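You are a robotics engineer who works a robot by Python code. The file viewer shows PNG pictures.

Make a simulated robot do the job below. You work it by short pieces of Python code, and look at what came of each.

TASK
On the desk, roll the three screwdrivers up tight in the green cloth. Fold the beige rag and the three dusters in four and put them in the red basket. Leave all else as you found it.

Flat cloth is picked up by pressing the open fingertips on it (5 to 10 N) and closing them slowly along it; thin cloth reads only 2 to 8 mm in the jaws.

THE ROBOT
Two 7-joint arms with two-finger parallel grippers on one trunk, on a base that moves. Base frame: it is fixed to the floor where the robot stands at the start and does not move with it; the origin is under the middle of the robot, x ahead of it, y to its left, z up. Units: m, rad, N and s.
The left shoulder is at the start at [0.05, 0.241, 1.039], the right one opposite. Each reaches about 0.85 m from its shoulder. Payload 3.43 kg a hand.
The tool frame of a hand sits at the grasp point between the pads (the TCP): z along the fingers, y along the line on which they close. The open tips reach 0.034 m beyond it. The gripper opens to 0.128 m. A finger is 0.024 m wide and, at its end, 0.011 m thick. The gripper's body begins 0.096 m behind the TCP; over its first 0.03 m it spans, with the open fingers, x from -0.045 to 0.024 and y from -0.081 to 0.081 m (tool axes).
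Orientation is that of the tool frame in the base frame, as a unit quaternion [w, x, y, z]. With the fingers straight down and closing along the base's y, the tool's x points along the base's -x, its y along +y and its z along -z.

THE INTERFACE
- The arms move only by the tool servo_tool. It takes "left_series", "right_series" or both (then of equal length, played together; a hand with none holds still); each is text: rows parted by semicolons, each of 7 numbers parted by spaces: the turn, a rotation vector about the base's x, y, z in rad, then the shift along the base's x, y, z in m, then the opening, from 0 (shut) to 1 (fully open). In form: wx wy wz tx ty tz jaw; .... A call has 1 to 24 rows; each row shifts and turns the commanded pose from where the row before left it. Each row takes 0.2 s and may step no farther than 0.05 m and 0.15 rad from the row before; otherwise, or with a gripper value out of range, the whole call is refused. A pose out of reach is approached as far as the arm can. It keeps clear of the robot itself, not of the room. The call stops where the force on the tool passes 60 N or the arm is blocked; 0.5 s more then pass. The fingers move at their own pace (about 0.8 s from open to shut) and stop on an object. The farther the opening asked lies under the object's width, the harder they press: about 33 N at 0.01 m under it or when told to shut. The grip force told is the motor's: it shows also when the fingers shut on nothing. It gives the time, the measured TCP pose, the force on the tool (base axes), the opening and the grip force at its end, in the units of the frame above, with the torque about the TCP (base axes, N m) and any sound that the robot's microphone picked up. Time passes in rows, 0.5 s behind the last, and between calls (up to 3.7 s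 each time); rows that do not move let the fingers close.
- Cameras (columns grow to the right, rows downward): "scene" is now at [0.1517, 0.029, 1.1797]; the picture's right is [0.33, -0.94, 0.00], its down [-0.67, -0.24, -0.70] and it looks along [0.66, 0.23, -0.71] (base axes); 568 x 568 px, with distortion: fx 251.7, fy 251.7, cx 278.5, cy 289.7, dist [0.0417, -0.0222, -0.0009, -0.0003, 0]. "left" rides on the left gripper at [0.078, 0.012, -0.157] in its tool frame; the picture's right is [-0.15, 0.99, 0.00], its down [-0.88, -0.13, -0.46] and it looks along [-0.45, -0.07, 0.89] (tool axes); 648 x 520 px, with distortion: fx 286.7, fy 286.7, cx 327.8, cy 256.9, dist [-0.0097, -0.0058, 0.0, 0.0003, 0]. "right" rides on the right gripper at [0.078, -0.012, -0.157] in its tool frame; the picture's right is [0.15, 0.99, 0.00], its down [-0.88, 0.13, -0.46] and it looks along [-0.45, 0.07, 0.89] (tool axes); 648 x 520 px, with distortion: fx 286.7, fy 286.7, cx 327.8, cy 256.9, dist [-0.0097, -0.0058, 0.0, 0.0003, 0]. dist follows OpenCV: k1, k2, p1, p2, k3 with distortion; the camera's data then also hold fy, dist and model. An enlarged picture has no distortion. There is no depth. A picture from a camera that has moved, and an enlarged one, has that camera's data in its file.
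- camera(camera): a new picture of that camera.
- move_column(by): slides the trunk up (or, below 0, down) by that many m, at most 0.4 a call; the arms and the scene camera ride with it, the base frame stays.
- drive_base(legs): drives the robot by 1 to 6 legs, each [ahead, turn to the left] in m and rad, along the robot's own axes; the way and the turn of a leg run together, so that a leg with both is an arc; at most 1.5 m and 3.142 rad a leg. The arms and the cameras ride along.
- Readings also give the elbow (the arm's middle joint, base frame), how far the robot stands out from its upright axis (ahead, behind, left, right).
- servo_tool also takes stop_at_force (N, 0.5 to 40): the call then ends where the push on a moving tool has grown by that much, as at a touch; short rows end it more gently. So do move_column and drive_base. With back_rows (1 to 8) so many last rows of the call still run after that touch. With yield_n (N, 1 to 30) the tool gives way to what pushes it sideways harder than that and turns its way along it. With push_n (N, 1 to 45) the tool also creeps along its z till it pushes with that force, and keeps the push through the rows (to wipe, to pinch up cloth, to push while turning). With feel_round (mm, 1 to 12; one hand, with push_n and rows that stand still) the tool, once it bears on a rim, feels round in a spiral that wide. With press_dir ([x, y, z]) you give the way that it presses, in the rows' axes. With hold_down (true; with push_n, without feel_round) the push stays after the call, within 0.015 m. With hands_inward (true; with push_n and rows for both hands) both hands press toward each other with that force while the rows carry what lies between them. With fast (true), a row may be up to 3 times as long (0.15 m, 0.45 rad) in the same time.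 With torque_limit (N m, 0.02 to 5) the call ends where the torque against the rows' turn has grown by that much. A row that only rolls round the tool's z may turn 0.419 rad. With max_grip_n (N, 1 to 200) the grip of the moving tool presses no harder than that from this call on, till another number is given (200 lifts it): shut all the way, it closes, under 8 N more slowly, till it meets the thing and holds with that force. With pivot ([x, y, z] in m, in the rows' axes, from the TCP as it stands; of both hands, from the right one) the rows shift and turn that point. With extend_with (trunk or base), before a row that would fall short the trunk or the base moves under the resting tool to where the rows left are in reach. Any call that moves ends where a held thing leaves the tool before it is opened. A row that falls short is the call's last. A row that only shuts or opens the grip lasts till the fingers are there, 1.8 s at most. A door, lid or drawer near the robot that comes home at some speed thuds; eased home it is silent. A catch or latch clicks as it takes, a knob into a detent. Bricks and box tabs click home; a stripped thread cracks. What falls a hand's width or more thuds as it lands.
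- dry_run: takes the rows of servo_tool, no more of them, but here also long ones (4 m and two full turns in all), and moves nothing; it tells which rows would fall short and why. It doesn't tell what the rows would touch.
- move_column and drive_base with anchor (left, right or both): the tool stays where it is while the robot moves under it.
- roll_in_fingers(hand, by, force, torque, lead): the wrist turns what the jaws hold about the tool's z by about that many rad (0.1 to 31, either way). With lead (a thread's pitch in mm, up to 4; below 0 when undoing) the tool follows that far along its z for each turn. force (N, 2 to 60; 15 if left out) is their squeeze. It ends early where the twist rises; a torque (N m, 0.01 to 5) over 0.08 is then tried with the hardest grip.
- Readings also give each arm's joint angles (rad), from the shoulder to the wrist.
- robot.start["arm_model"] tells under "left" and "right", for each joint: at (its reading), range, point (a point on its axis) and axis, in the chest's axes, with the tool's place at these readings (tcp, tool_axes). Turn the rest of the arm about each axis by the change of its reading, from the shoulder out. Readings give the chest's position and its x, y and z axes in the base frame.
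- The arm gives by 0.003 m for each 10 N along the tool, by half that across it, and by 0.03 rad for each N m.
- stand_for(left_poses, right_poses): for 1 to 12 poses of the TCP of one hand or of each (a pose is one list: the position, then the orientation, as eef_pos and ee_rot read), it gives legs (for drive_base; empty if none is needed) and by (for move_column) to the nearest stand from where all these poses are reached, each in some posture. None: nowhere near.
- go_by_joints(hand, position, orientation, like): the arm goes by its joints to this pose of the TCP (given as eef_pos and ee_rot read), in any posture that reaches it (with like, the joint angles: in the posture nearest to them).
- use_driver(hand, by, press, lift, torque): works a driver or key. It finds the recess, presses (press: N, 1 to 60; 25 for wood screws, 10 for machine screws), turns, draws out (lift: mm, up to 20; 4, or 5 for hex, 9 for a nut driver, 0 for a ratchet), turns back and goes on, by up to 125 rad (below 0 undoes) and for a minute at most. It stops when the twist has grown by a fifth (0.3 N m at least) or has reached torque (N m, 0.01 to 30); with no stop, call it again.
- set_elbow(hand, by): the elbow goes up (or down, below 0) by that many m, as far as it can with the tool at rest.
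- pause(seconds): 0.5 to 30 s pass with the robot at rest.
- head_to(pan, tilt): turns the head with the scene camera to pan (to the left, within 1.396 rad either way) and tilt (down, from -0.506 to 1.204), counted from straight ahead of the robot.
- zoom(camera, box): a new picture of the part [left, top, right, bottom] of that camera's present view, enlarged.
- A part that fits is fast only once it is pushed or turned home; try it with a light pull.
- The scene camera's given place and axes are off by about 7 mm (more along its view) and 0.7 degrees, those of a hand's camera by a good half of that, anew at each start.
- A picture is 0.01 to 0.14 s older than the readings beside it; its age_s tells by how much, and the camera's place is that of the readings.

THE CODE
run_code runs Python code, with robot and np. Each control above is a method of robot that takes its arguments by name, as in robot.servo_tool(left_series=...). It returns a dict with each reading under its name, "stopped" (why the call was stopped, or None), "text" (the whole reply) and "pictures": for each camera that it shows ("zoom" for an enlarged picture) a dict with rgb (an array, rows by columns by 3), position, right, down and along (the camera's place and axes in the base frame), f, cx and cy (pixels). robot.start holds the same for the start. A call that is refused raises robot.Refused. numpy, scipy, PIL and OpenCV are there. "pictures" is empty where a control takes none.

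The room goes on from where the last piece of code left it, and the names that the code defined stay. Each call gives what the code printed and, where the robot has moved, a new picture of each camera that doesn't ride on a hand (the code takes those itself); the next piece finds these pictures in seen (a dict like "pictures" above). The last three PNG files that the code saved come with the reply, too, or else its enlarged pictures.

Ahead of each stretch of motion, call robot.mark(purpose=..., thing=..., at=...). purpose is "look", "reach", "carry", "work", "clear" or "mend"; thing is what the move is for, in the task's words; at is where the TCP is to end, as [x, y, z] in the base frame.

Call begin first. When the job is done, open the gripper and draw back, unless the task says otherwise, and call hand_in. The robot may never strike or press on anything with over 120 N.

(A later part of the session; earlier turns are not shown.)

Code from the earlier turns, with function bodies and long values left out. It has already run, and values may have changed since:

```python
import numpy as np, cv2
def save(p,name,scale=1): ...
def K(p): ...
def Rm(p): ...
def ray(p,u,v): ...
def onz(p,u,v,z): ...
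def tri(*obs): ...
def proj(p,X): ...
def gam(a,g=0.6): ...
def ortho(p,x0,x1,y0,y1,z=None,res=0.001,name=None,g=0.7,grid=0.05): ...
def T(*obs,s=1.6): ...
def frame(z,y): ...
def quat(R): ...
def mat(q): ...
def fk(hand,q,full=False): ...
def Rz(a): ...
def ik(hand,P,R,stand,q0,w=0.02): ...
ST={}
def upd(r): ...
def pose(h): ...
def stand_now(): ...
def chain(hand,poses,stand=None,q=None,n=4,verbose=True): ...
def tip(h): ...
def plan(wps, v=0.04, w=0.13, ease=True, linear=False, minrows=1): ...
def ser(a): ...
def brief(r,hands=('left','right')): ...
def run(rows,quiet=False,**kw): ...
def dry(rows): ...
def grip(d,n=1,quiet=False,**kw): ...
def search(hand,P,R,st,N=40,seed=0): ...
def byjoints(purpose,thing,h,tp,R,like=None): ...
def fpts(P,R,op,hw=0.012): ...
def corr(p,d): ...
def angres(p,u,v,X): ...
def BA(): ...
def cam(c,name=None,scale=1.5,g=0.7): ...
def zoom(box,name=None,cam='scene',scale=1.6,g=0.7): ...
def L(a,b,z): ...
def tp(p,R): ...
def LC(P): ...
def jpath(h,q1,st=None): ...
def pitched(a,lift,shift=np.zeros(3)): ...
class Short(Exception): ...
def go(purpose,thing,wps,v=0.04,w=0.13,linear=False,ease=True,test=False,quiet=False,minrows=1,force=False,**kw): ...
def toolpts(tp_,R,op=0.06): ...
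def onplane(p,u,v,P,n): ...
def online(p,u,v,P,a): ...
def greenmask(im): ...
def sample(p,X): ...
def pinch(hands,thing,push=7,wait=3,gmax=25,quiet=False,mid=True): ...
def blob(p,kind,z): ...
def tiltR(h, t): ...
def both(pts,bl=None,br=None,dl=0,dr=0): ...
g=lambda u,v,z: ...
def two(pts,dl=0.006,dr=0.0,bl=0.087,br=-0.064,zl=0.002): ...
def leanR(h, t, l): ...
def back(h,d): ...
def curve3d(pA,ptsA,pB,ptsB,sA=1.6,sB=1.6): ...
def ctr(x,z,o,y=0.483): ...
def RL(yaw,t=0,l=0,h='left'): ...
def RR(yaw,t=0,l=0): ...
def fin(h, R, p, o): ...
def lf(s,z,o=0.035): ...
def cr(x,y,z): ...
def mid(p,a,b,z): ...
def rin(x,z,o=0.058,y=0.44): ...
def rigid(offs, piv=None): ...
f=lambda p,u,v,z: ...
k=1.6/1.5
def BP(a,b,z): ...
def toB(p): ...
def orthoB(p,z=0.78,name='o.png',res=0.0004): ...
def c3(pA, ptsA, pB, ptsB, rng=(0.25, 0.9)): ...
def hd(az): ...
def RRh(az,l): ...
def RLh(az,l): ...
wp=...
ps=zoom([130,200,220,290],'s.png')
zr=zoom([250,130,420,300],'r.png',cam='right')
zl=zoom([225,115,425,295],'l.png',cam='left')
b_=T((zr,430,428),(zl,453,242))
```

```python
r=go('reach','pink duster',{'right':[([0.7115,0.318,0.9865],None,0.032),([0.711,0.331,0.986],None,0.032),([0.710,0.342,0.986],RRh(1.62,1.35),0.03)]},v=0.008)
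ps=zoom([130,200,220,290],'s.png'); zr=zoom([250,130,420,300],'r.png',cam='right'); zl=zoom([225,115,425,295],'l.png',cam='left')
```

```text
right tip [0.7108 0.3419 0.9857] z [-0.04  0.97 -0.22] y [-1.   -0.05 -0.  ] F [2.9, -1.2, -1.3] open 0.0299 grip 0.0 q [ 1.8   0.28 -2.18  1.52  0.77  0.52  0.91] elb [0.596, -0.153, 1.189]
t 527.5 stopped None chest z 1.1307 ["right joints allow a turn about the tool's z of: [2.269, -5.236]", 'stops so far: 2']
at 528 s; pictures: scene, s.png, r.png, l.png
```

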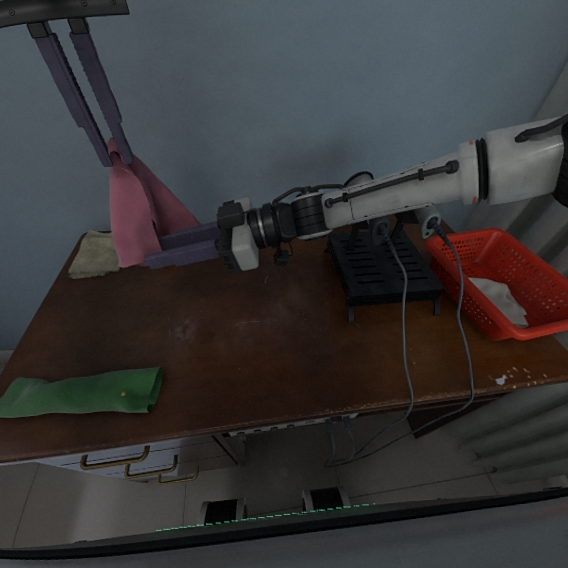

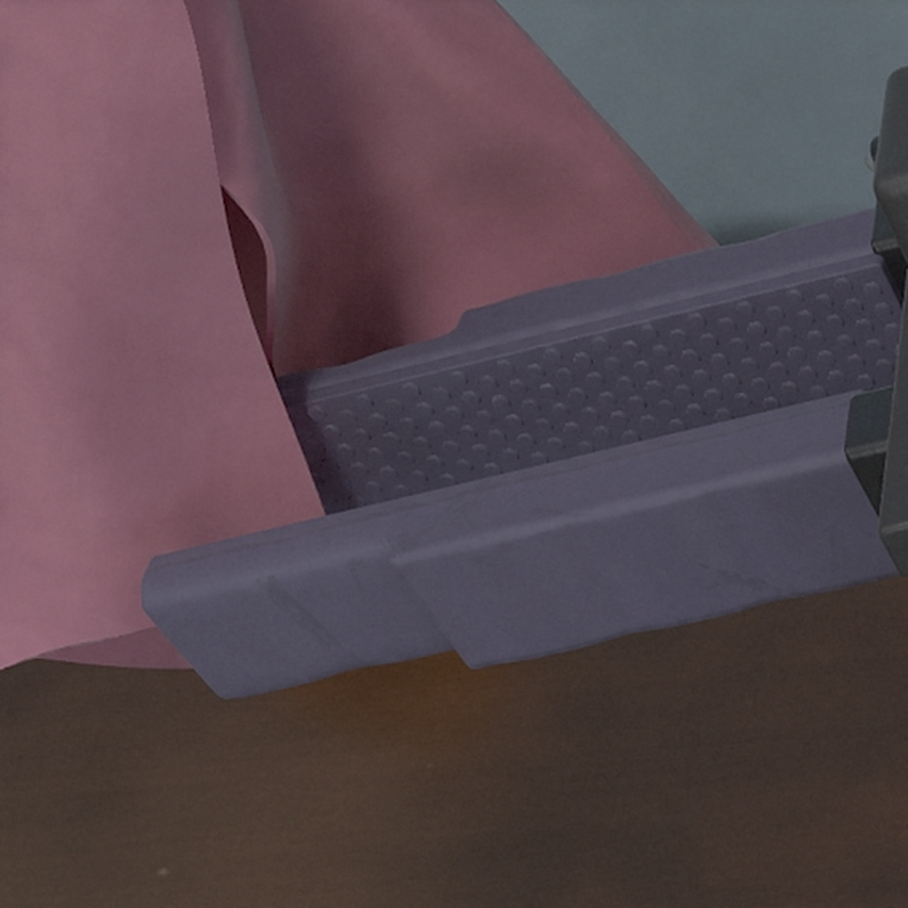

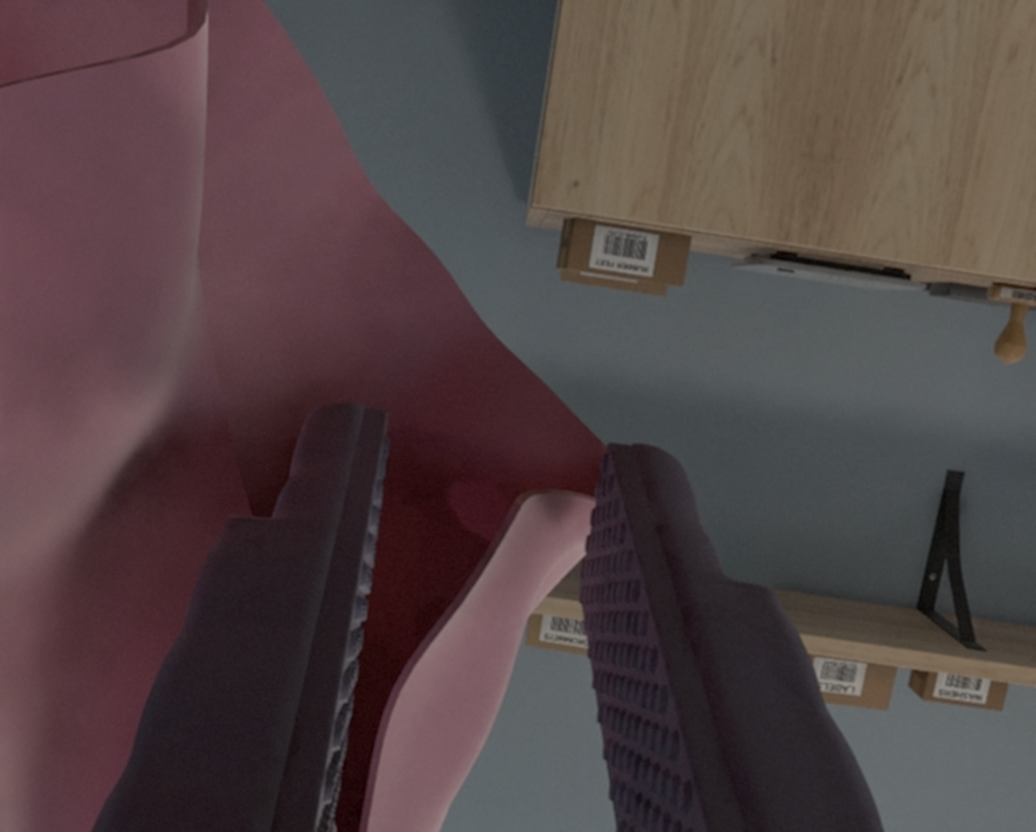

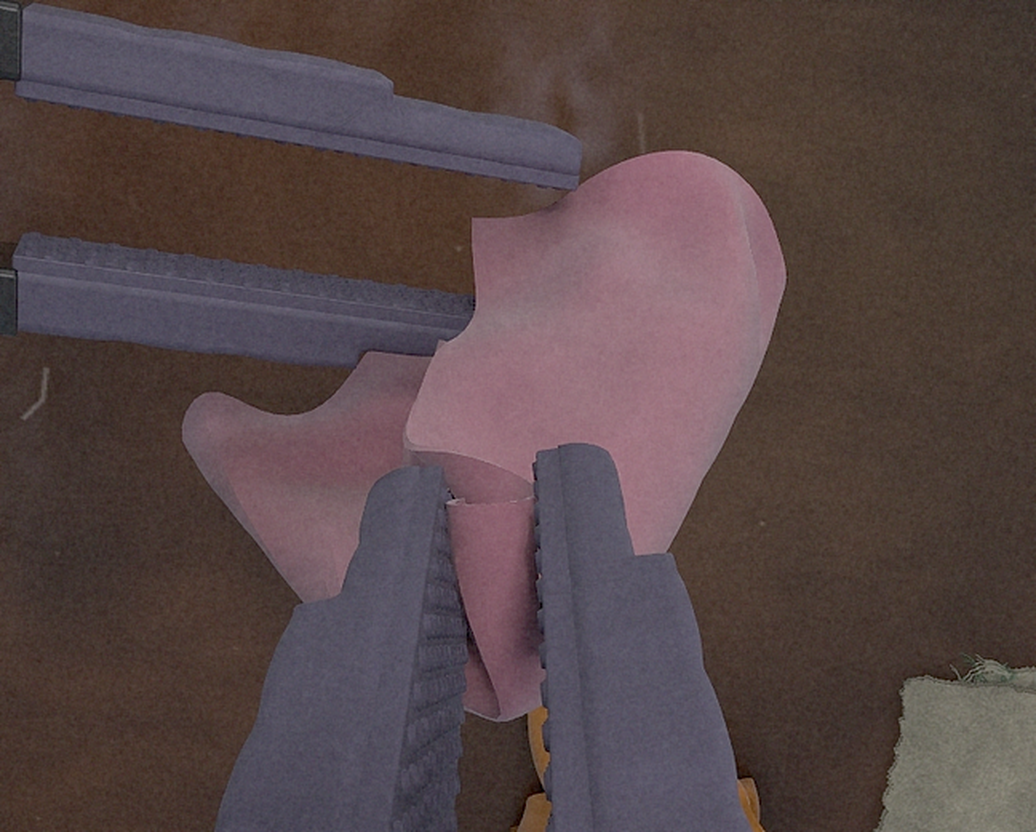

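```python
robot.mark(purpose='work',thing='pink duster',at=[float(x) for x in pose('right')[0]])
run({'right':np.array([[0,0,0,-0.003,0.001,0.002,0.0]])},max_grip_n=25)
if ST['right_opening']>0.0008:
    wp={'right':[([0.70,0.29,1.03],RRh(1.57,1.0),None),([0.70,0.25,1.10],RRh(1.57,0.55),None)],
        'left':[([0.725,0.35,1.13],RL(1.75),None),([0.72,0.365,1.135],RL(1.4),None)]}
    r=go('work','pink duster',wp,v=0.035,quiet=True)
    robot.mark(purpose='clear',thing='pink duster',at=[float(x) for x in pose('left')[0]])
    grip({'left':0.04},max_grip_n=200,quiet=True)
    wp={'left':[([0.72,0.42,1.14],RL(1.1,0,0.15),None),([0.70,0.47,1.08],RL(0.6,0,0.55),None),([0.68,0.45,0.99],RL(0.3,0,0.95),0.03)],
        'right':[([0.70,0.24,1.12],RRh(1.57,0.3),None),([0.705,0.24,1.135],RRh(1.57,0.0),None),([0.71,0.25,1.14],RRh(1.57,-0.2),None)]}
    r=go('reach','pink duster',wp,v=0.04)
ps=zoom([130,120,310,340],'s.png'); pl=cam('left','l.png'); pr=cam('right','r.png')
```

```text
right tip [0.7075 0.3432 0.9878] z [-0.04  0.97 -0.22] y [-1.   -0.05 -0.  ] F [4.1, -0.5, -1.2] open 0.0019 grip 32.4 q [ 1.8   0.29 -2.17  1.53  0.78  0.51  0.9 ] elb [0.596, -0.154, 1.189]
t 528.8 stopped None chest z 1.1307 ["right joints allow a turn about the tool's z of: [2.269, -5.236]", 'stops so far: 2']
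Traceback (most recent call last):
  File "code211", line 11, in <module>
    r=go('reach','pink duster',wp,v=0.04)
  File "code36", line 6, in go
    if 'short' in t and not force: raise Short(t)
                                   ^^^^^^^^^^^^^^
Short: right hand would fall short: row 10, 11, 12 (row 10: the arm would meet the robot's body; short by 0.004 m and 0.052 rad; no clear posture reaches the last pose from here; it does with the tool turned by [0.524, 0.0, 0.0] rad about the base axes; with extend_with the robot looks for a place from which the rows are in reach)
at 532 s; pictures: scene
```

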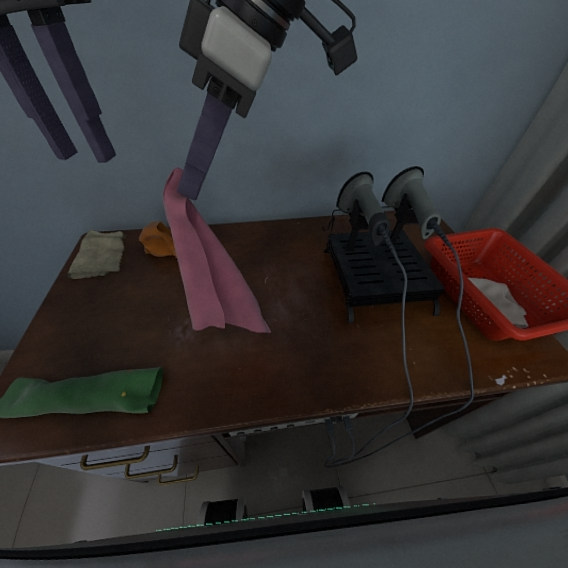

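```python
wp={'left':[([0.72,0.42,1.14],RL(1.1,0,0.15),None),([0.70,0.45,1.08],RL(0.6,0,0.55),None),([0.67,0.40,0.97],RL(0.3,0,0.95),0.03)],
        'right':[([0.70,0.24,1.11],RRh(1.57,0.35),None),([0.705,0.225,1.12],RRh(1.57,0.15),None),([0.71,0.21,1.125],RRh(1.57,-0.05),None)]}
if go('reach','pink duster',wp,v=0.04,test=True): r=go('reach','pink duster',wp,v=0.04)
ps=zoom([150,140,340,350],'s.png'); pl=cam('left','l.png'); pr=cam('right','r.png')
```

```text
13 rows every row is in reach
left tip [0.6702 0.3995 0.9699] z [ 0.24 -0.78 -0.58] y [0.96 0.29 0.  ] F [1.0, 0.8, -0.7] open 0.0292 grip 0.0 q [ 1.66  1.42 -1.69  1.81  2.44 -1.05 -1.2 ] elb [0.316, 0.689, 1.135]
right tip [0.71   0.2104 1.1249] z [ 0.   -0.05 -1.  ] y [-1.  0.  0.] F [1.4, -1.1, -1.7] open 0.0019 grip 32.6 q [ 2.28 -0.23 -2.01  0.69 -0.72  1.81  2.47] elb [0.521, 0.003, 1.319]
t 539.8 stopped None chest z 1.1316 ["left joints allow a turn about the tool's z of: [1.745, -4.189]", "right joints allow a turn about the tool's z of: [0.0, -5.585]", 'stops so far: 2']
at 541 s; pictures: scene, s.png, l.png, r.png
```

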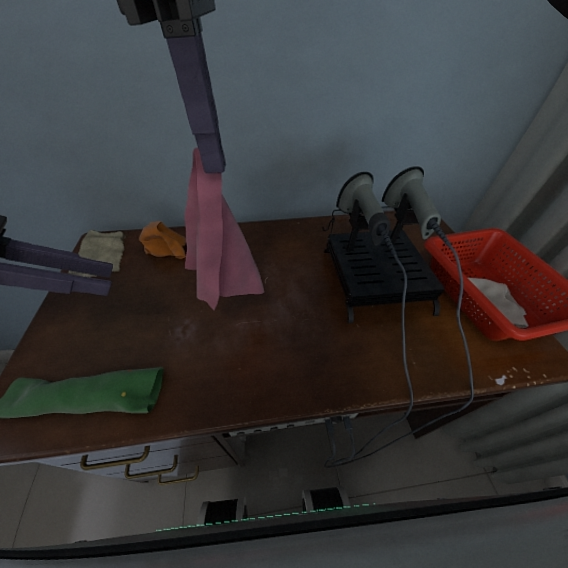

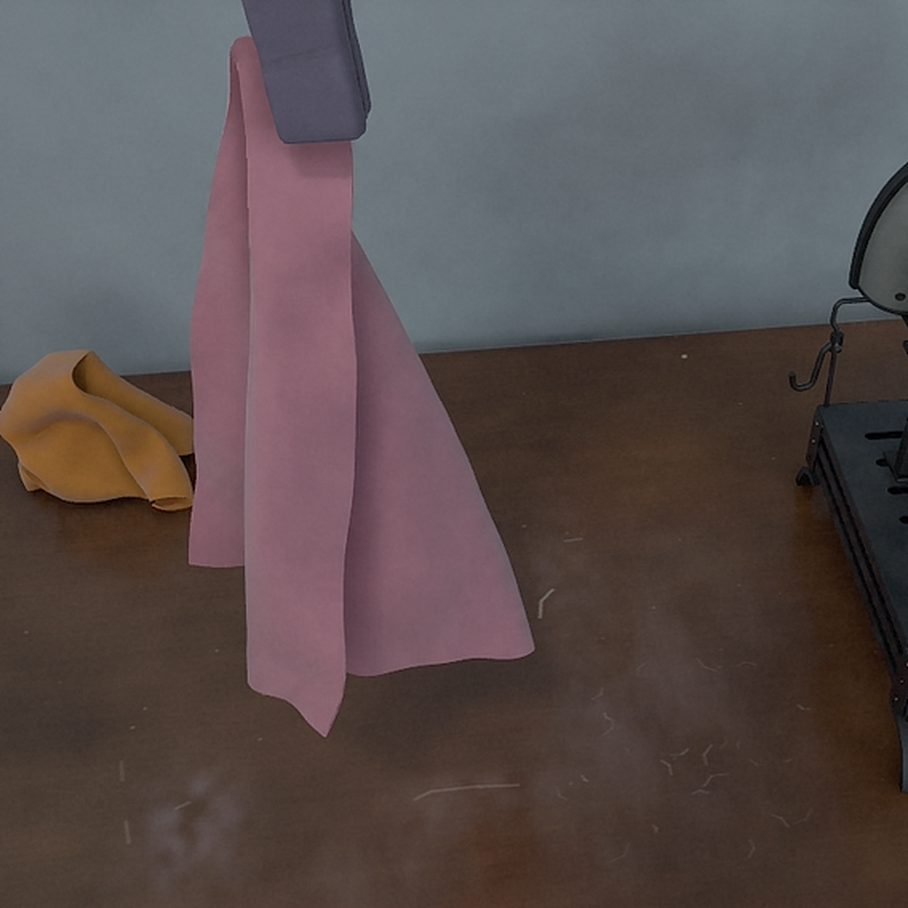

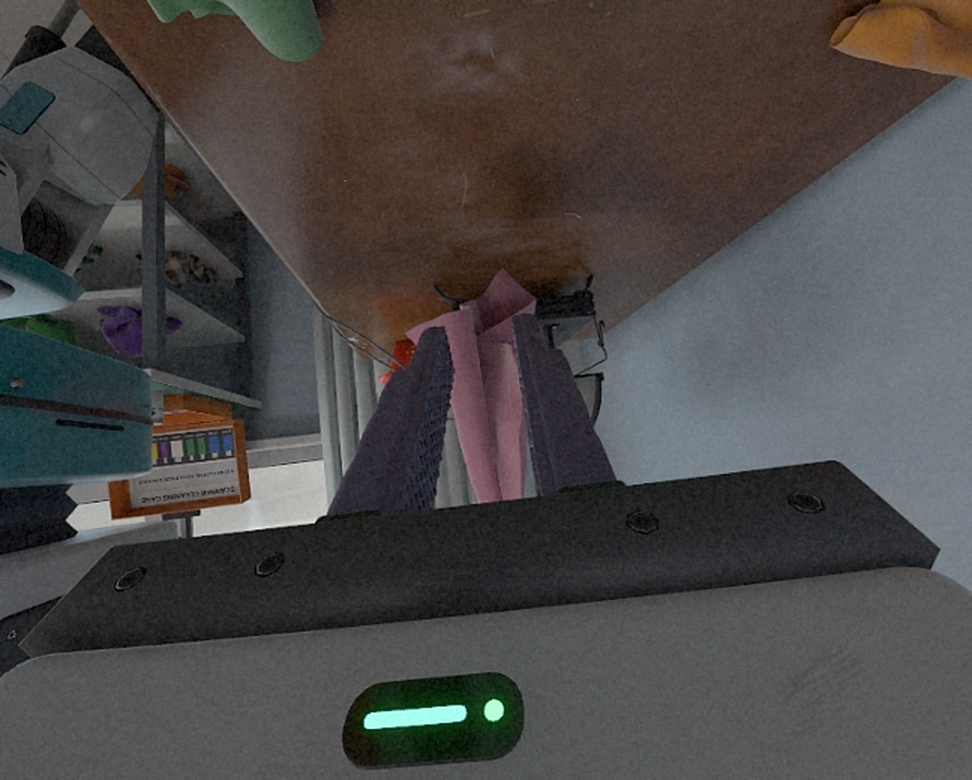

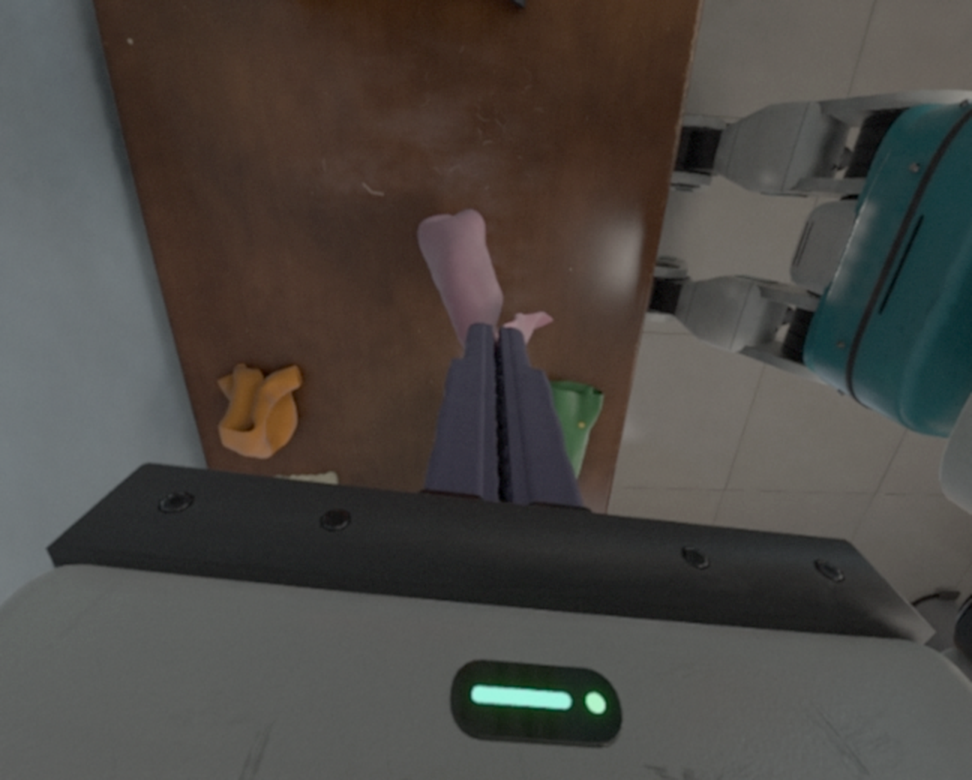

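```python
ps=zoom([165,215,275,325],'s.png'); zl=zoom([255,165,395,300],'l.png',cam='left')
```

```text
at 541 s; pictures: s.png, l.png
```

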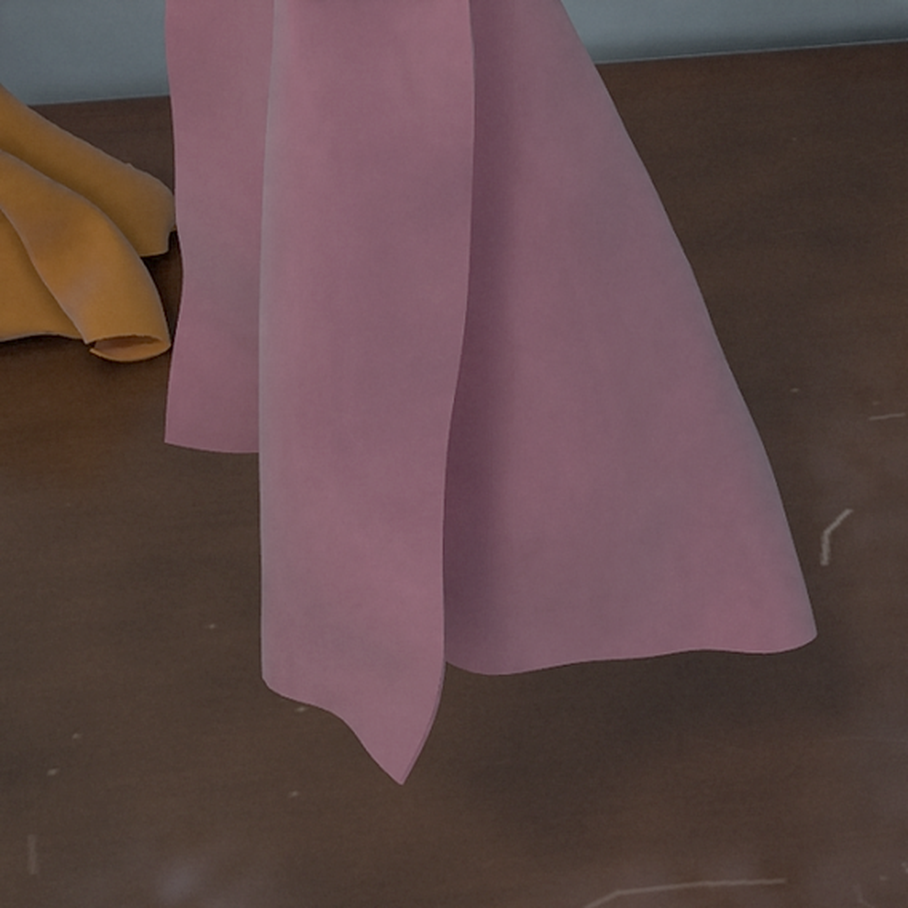

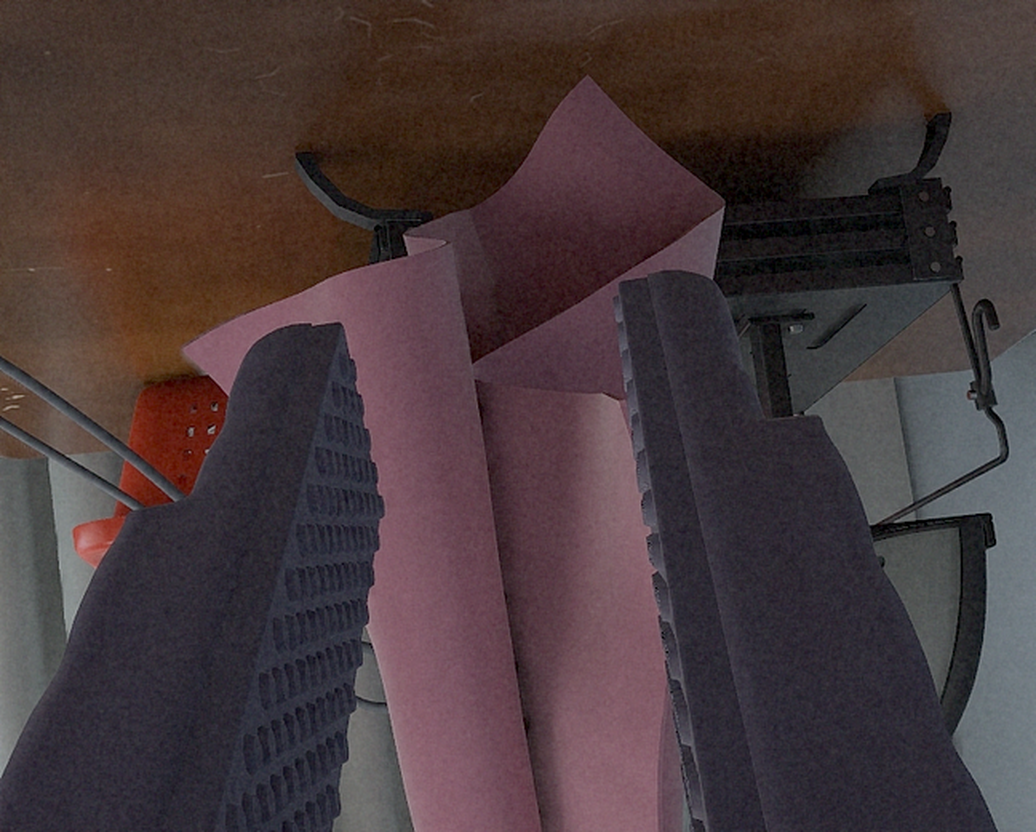

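```python
print(T((ps,165,441),(zl,622,399)), 'P4?',T((ps,402,784),(zl,182,352)))
print('lower'); e2=c3(ps,[(165,441),(190,448),(220,452),(258,452)],zl,[(700,420),(622,399),(590,392),(540,387),(478,380)])
print('up'); e1=c3(ps,[(168,400),(176,330),(183,270),(175,160)],zl,[(622,399),(645,480),(660,600),(668,700),(655,800)])
```

```text
(array([0.7159, 0.2996, 0.946 ]), [0.0003, 0.0003]) P4? (array([0.6429, 0.2439, 0.9164]), [0.0001, 0.0001])
lower
   [0.7164 0.2998 0.946 ] 0.4
   [0.716  0.2948 0.944 ] 0.7
   [0.7163 0.2887 0.9423] 0.1
   [0.7182 0.2812 0.9402] 0.2
up
   [0.7183 0.2967 0.9564] 0.4
   [0.7205 0.2905 0.9745] 0.2
   [0.7215 0.2851 0.9899] 0.5
   [0.7201 0.2787 1.0187] 11.4
at 541 s; pictures: none, as the robot has not moved
```

```python
Rg=RLh(-1.52,1.15); G=np.array([0.7185,0.276,0.9495])
r=go('reach','pink duster',{'left':[(G-0.05*Rg[:,2],Rg,0.028),(G,Rg,0.028)]},v=[0.03,0.015])
ps=zoom([165,215,275,325],'s.png'); zl=zoom([245,145,415,300],'l.png',cam='left')
```

```text
left tip [0.7182 0.276  0.9493] z [ 0.05 -0.91 -0.41] y [1.   0.05 0.  ] F [1.0, 1.4, 0.8] open 0.0292 grip 0.0 q [ 1.31  1.   -1.42  1.55  2.55 -1.05 -1.41] elb [0.431, 0.643, 1.086]
t 543.0 stopped None chest z 1.1311 ["left joints allow a turn about the tool's z of: [1.745, -4.538]", 'stops so far: 2']
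at 543 s; pictures: scene, s.png, l.png
```

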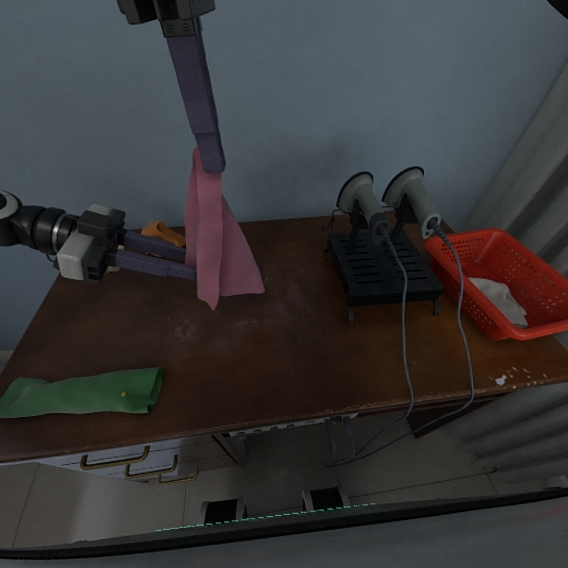

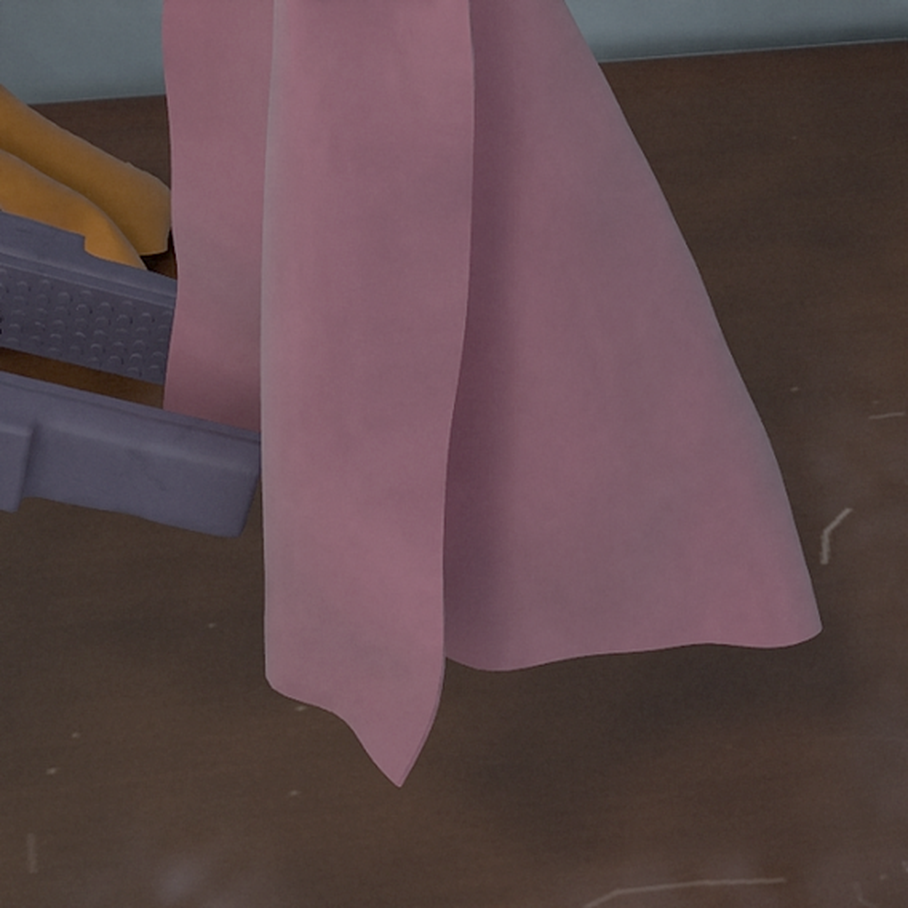

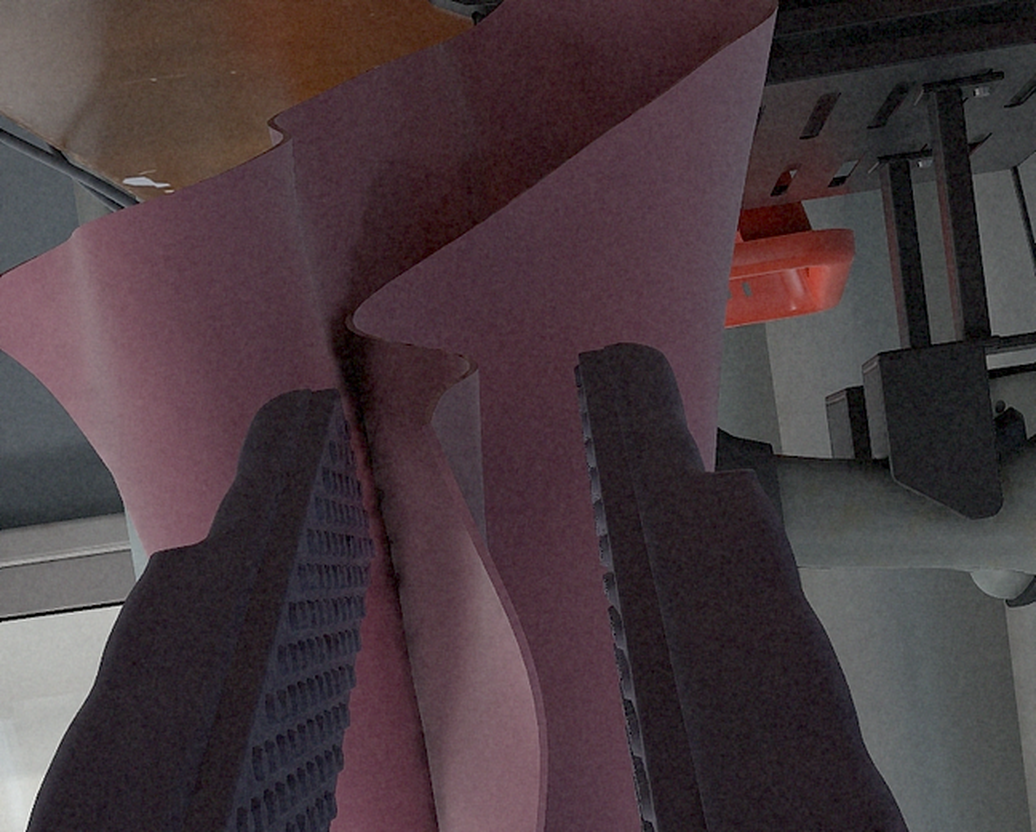

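```python
robot.mark(purpose='work',thing='pink duster',at=[float(x) for x in pose('left')[0]])
grip({'left':0},max_grip_n=25)
yl,yr=0.343,0.131
spread={'left':[([0.70,0.31,0.975],RL(0,0,0.7),None),([0.68,0.335,1.0],RL(0,0,0.3),None),([0.665,yl,1.01],RL(0,0,0.03),None)],
    'right':[([0.70,0.18,1.10],RR(0.03,0,0),None),([0.68,0.148,1.05],RR(0.03,0,0),None),([0.665,yr,1.01],RR(0.03,0,0.0),None)]}
lay={'left':[([0.675,yl,0.965],RL(0,0,0.03),None),([0.71,yl,0.93],None,None),([0.765,yl,0.895],RL(0,-0.05,0.03),None),([0.82,yl,0.877],RL(0,-0.1,0.03),None)],
    'right':[([0.675,yr,0.965],RR(0.03,0,0),None),([0.71,yr,0.93],None,None),([0.765,yr,0.895],RR(0.03,-0.05,0),None),([0.82,yr,0.877],RR(0.03,-0.1,0),None)]}
over={'left':[([0.80,yl,0.856],RL(0,-0.2,0),None),([0.755,yl,0.835],RL(0,-0.35,0),None),([0.715,yl,0.803],RL(0,-0.5,0),None),([0.70,yl,0.782],RL(0,-0.55,0),None)],
    'right':[([0.80,yr,0.856],RR(0.03,-0.2,0),None),([0.755,yr,0.835],RR(0.03,-0.35,0),None),([0.715,yr,0.803],RR(0.03,-0.5,0),None),([0.70,yr,0.782],RR(0.03,-0.55,0),None)]}
cat=lambda *ws:{h:sum([w_[h] for w_ in ws],[]) for h in ws[0]}
go('work','pink duster',spread,test=True); go('work','pink duster',cat(spread,lay),test=True); go('work','pink duster',cat(spread,lay,over),test=True)
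print([ (j['range']) for j in robot.start['arm_model']['right']['joints']] if 'joints' in robot.start['arm_model']['right'] else robot.start['arm_model']['right'])
```

```text
left tip [0.7182 0.2762 0.95  ] z [ 0.05 -0.91 -0.41] y [1.   0.05 0.  ] F [0.9, 1.6, 0.6] open 0.0019 grip 28.3 q [ 1.31  1.   -1.42  1.55  2.55 -1.05 -1.4 ] elb [0.431, 0.643, 1.086]
t 544.4 stopped None chest z 1.1311 ["left joints allow a turn about the tool's z of: [1.745, -4.538]", 'stops so far: 2']
11 rows every row is in reach
16 rows every row is in reach
20 rows every row is in reach
{'at': [2.12913, 0.60406, -1.67447, 1.72997, -1.0828, 1.71042, -2.00521], 'range': [[-1.15192, 2.96706], [-0.40143, 2.56563], [-2.56563, 2.56563], [0.03491, 2.51327], [-2.86234, 2.86234], [-2.00713, 2.00713], [-3.00197, 3.00197]], 'point': [[0.05, -0.1768, 0.0], [0.05, -0.2412, 0.0], [0.1149, -0.294, 0.0405], [0.2771, -0.4008, 0.1394], [0.3325, -0.3232, 0.1621], [0.4175, -0.14, 0.1906], [0.4175, -0.1399, 0.1356]], 'axis': [[0.0, -1.0, 0.0], [0.5297, 0.0, -0.8482], [0.6981, -0.568, 0.436], [-0.477, 0.0852, 0.8747], [0.4165, 0.8983, 0.1397], [-0.9072, 0.4206, 0.0002], [0.0, 0.0006, -1.0]], 'slides': [False, False, False, False, False, False, False], 'tcp': [0.4175, -0.1398, -0.0454], 'tool_axes': [[-1.0, -0.0002, 0.0], [-0.0002, 1.0, 0.0006], [0.0, 0.0006, -1.0]]}
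at 544 s; pictures: scene
```

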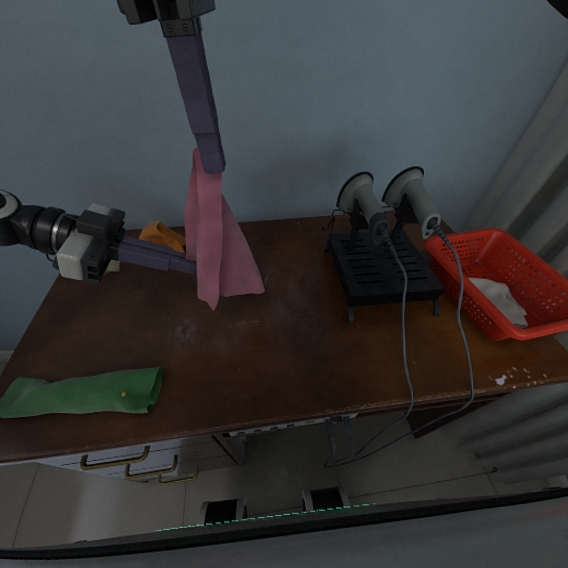

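```python
r=go('work','pink duster',spread)
ps=zoom([120,190,320,390],'s.png'); pl=cam('left','l.png'); pr=cam('right','r.png')
```

```text
left tip [0.6649 0.3433 1.0099] z [-0.   -0.04 -1.  ] y [ 1.  0. -0.] F [0.5, 1.1, -1.0] open 0.0019 grip 28.6 q [ 2.    0.72 -1.66  1.73  1.94 -1.68 -0.61] elb [0.481, 0.585, 1.231]
right tip [0.6648 0.1307 1.01  ] z [ 0. -0. -1.] y [-1.   -0.03 -0.  ] F [1.3, 0.4, -0.1] open 0.0019 grip 33.0 q [ 2.33  0.2  -2.07  1.57 -0.82  1.34  2.68] elb [0.528, -0.132, 1.334]
t 547.1 stopped None chest z 1.1309 ["left joints allow a turn about the tool's z of: [2.443, -4.014]", "right joints allow a turn about the tool's z of: [0.698, -5.934]", 'stops so far: 2']
at 548 s; pictures: scene, s.png, l.png, r.png
```

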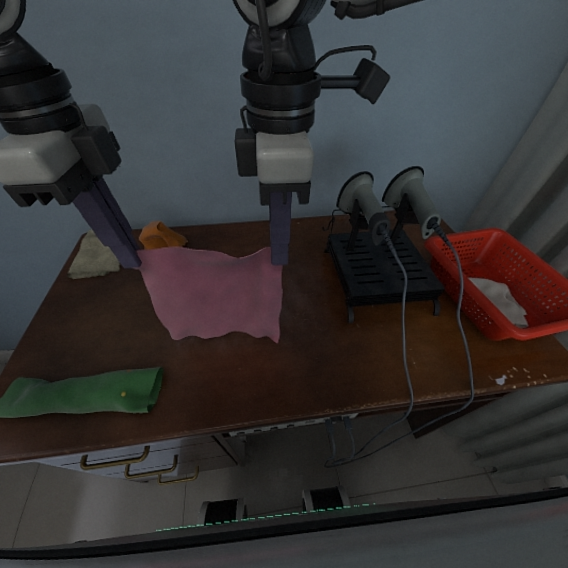

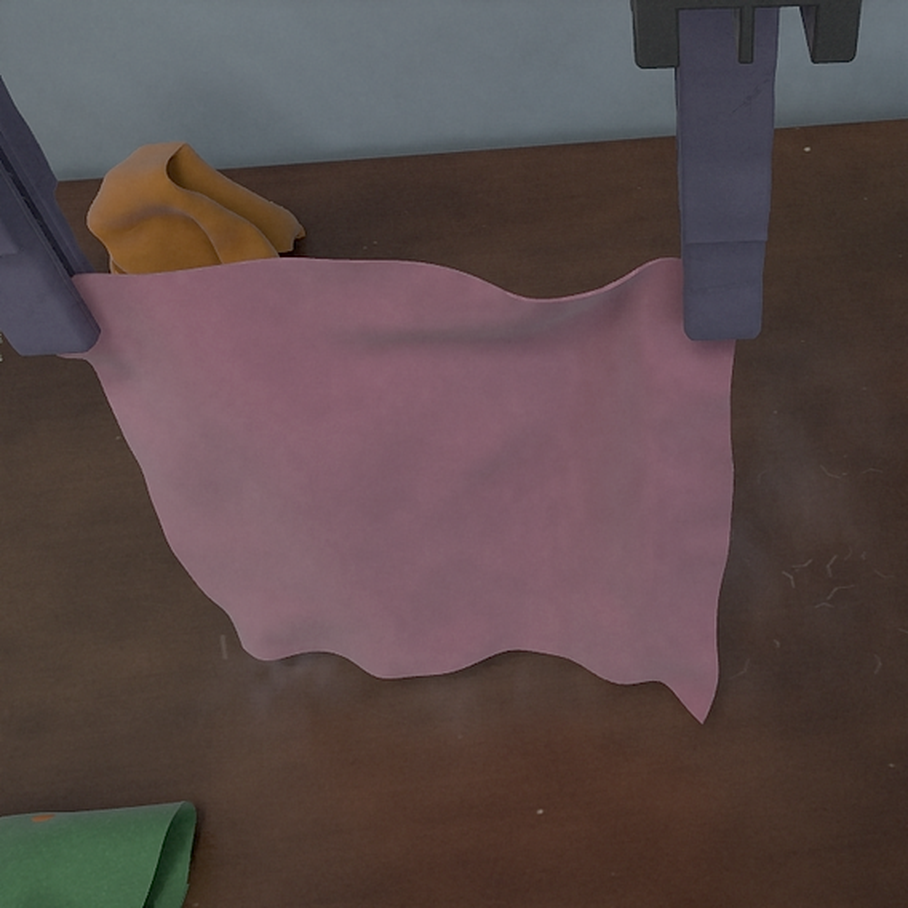

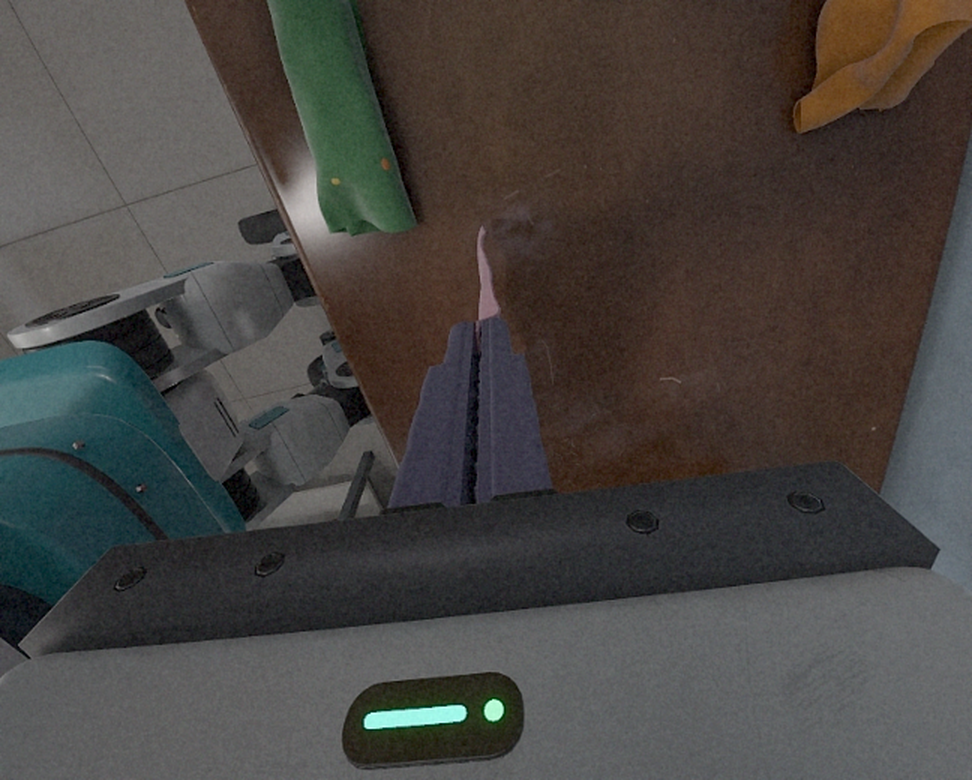

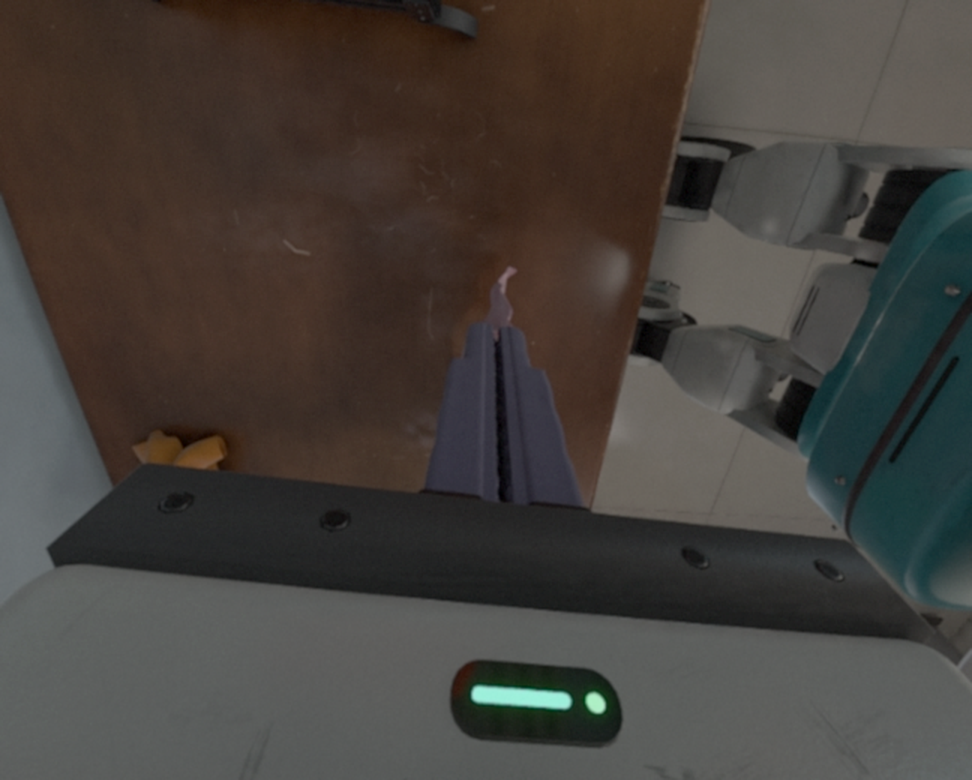

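```python
def mk(pts,yl,yr,ts):
    return {'left':[([x,yl,z],RL(0,t,0),None) for (x,z),t in zip(pts,ts)],'right':[([x,yr,z],RR(0.02,t,0),None) for (x,z),t in zip(pts,ts)]}
r=go('work','pink duster',mk([(0.68,0.975),(0.72,0.935),(0.772,0.898),(0.825,0.878)],0.344,0.129,[0,0,-0.05,-0.1]),v=0.025)
ps=zoom([140,210,320,390],'s.png'); pl=cam('left','l.png'); pr=cam('right','r.png')
```

```text
left tip [0.8249 0.3434 0.878 ] z [ 0.1   0.   -0.99] y [ 0.99 -0.    0.1 ] F [-1.7, 0.2, 0.1] open 0.0019 grip 28.5 q [ 1.71  0.43 -1.78  1.17  1.68 -1.4  -0.9 ] elb [0.548, 0.511, 1.168]
right tip [0.8248 0.1293 0.8784] z [ 0.1   0.   -0.99] y [-0.99 -0.02 -0.1 ] F [0.3, -0.3, 0.0] open 0.0019 grip 32.1 q [ 1.91  0.03 -2.21  1.02 -1.    1.2   2.41] elb [0.591, -0.076, 1.225]
t 552.0 stopped None chest z 1.1317 ["left joints allow a turn about the tool's z of: [2.094, -3.84]", "right joints allow a turn about the tool's z of: [0.698, -5.411]", 'stops so far: 2']
at 552 s; pictures: scene, s.png, l.png, r.png
```

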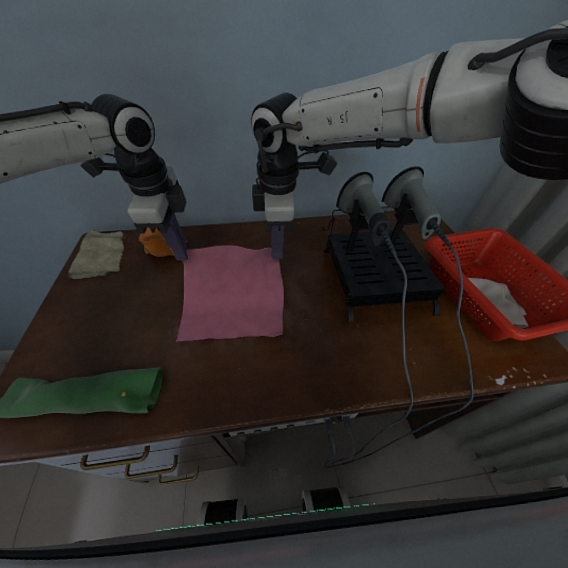

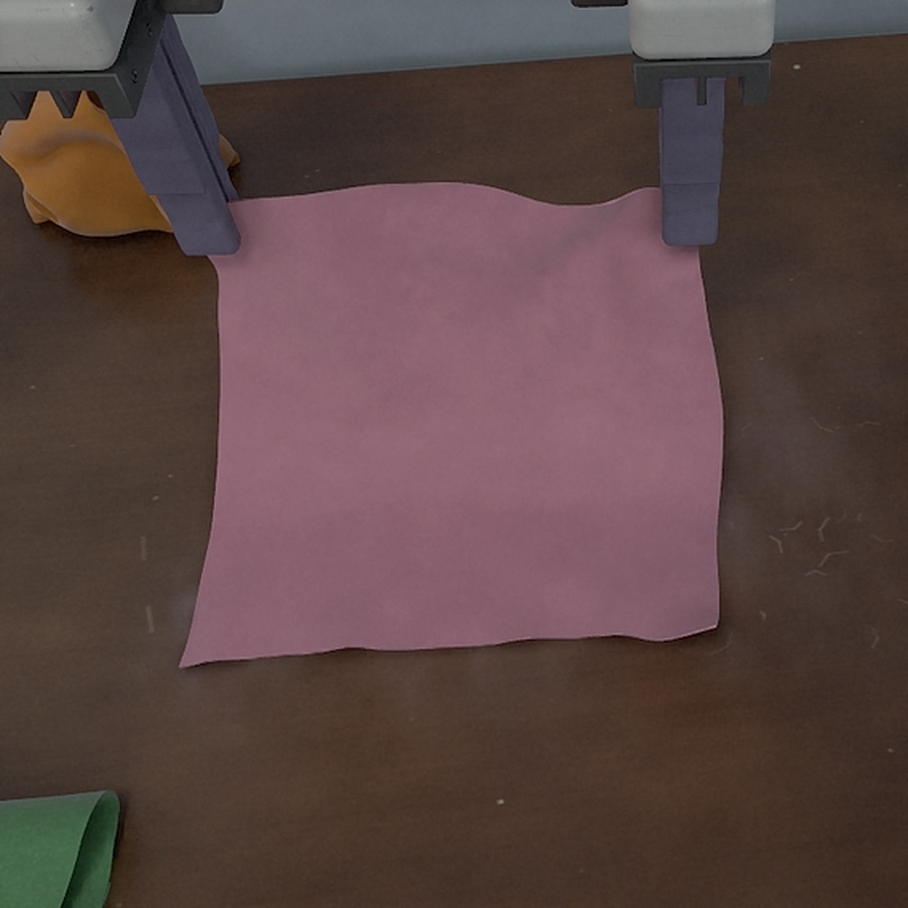

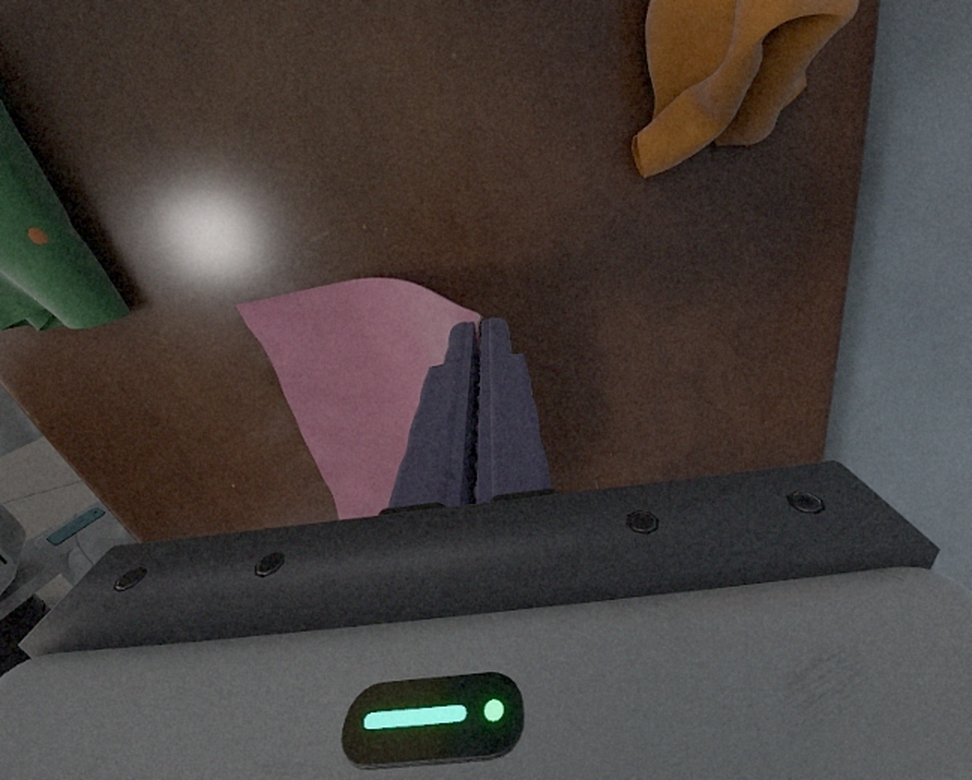

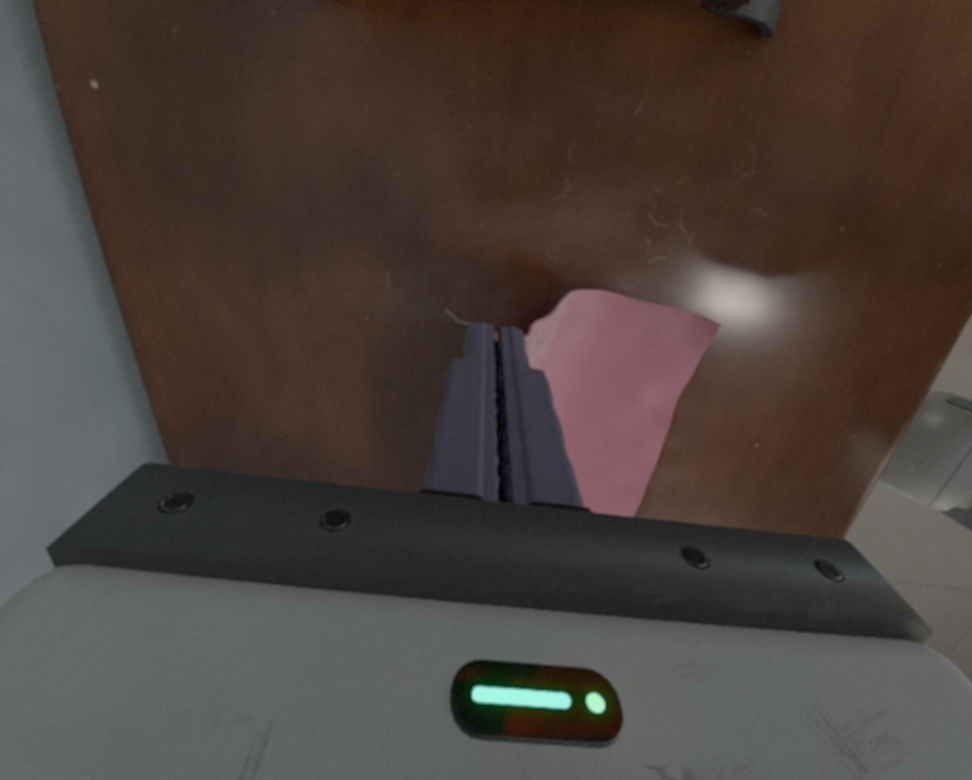

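```python
Bq=T((ps,179,667),(pl,236*k,305*k)); Cq=T((ps,718,627),(pr,719*k,324*k)); print(Bq,Cq)
B_=Bq[0]; C_=Cq[0]
def over_path(L,R_):
    # L,R_: final tip xy of the hands
    out={}
    for h,F,Rf in (('left',L,RL),('right',R_,RR)):
        t0=tip(h); pts=[]
        for fx,z,t,fy in ((0.15,0.856,-0.2,0.4),(0.53,0.835,-0.35,0.8),(0.86,0.803,-0.5,1),(1,0.781,-0.58,1)):
            pts.append(([t0[0]+fx*(F[0]-t0[0]),t0[1]+fy*(F[1]-t0[1]),z],Rf(0.0,t,0),None))
        out[h]=pts
    return out
Lf=(B_[0]+0.023,B_[1]-0.011); Rf_=(C_[0]+0.021,C_[1]+0.006); print(Lf,Rf_,Lf[1]-Rf_[1])
```

```text
(array([0.6684, 0.3595, 0.7645]), [0.0004, 0.0004]) (array([0.6771, 0.1211, 0.7711]), [0.0001, 0.0001])
(np.float64(0.6913945021358976), np.float64(0.3485317940566255)) (np.float64(0.6980593293387967), np.float64(0.12705207042801758)) 0.2214797236286079
at 552 s; pictures: none, as the robot has not moved
```

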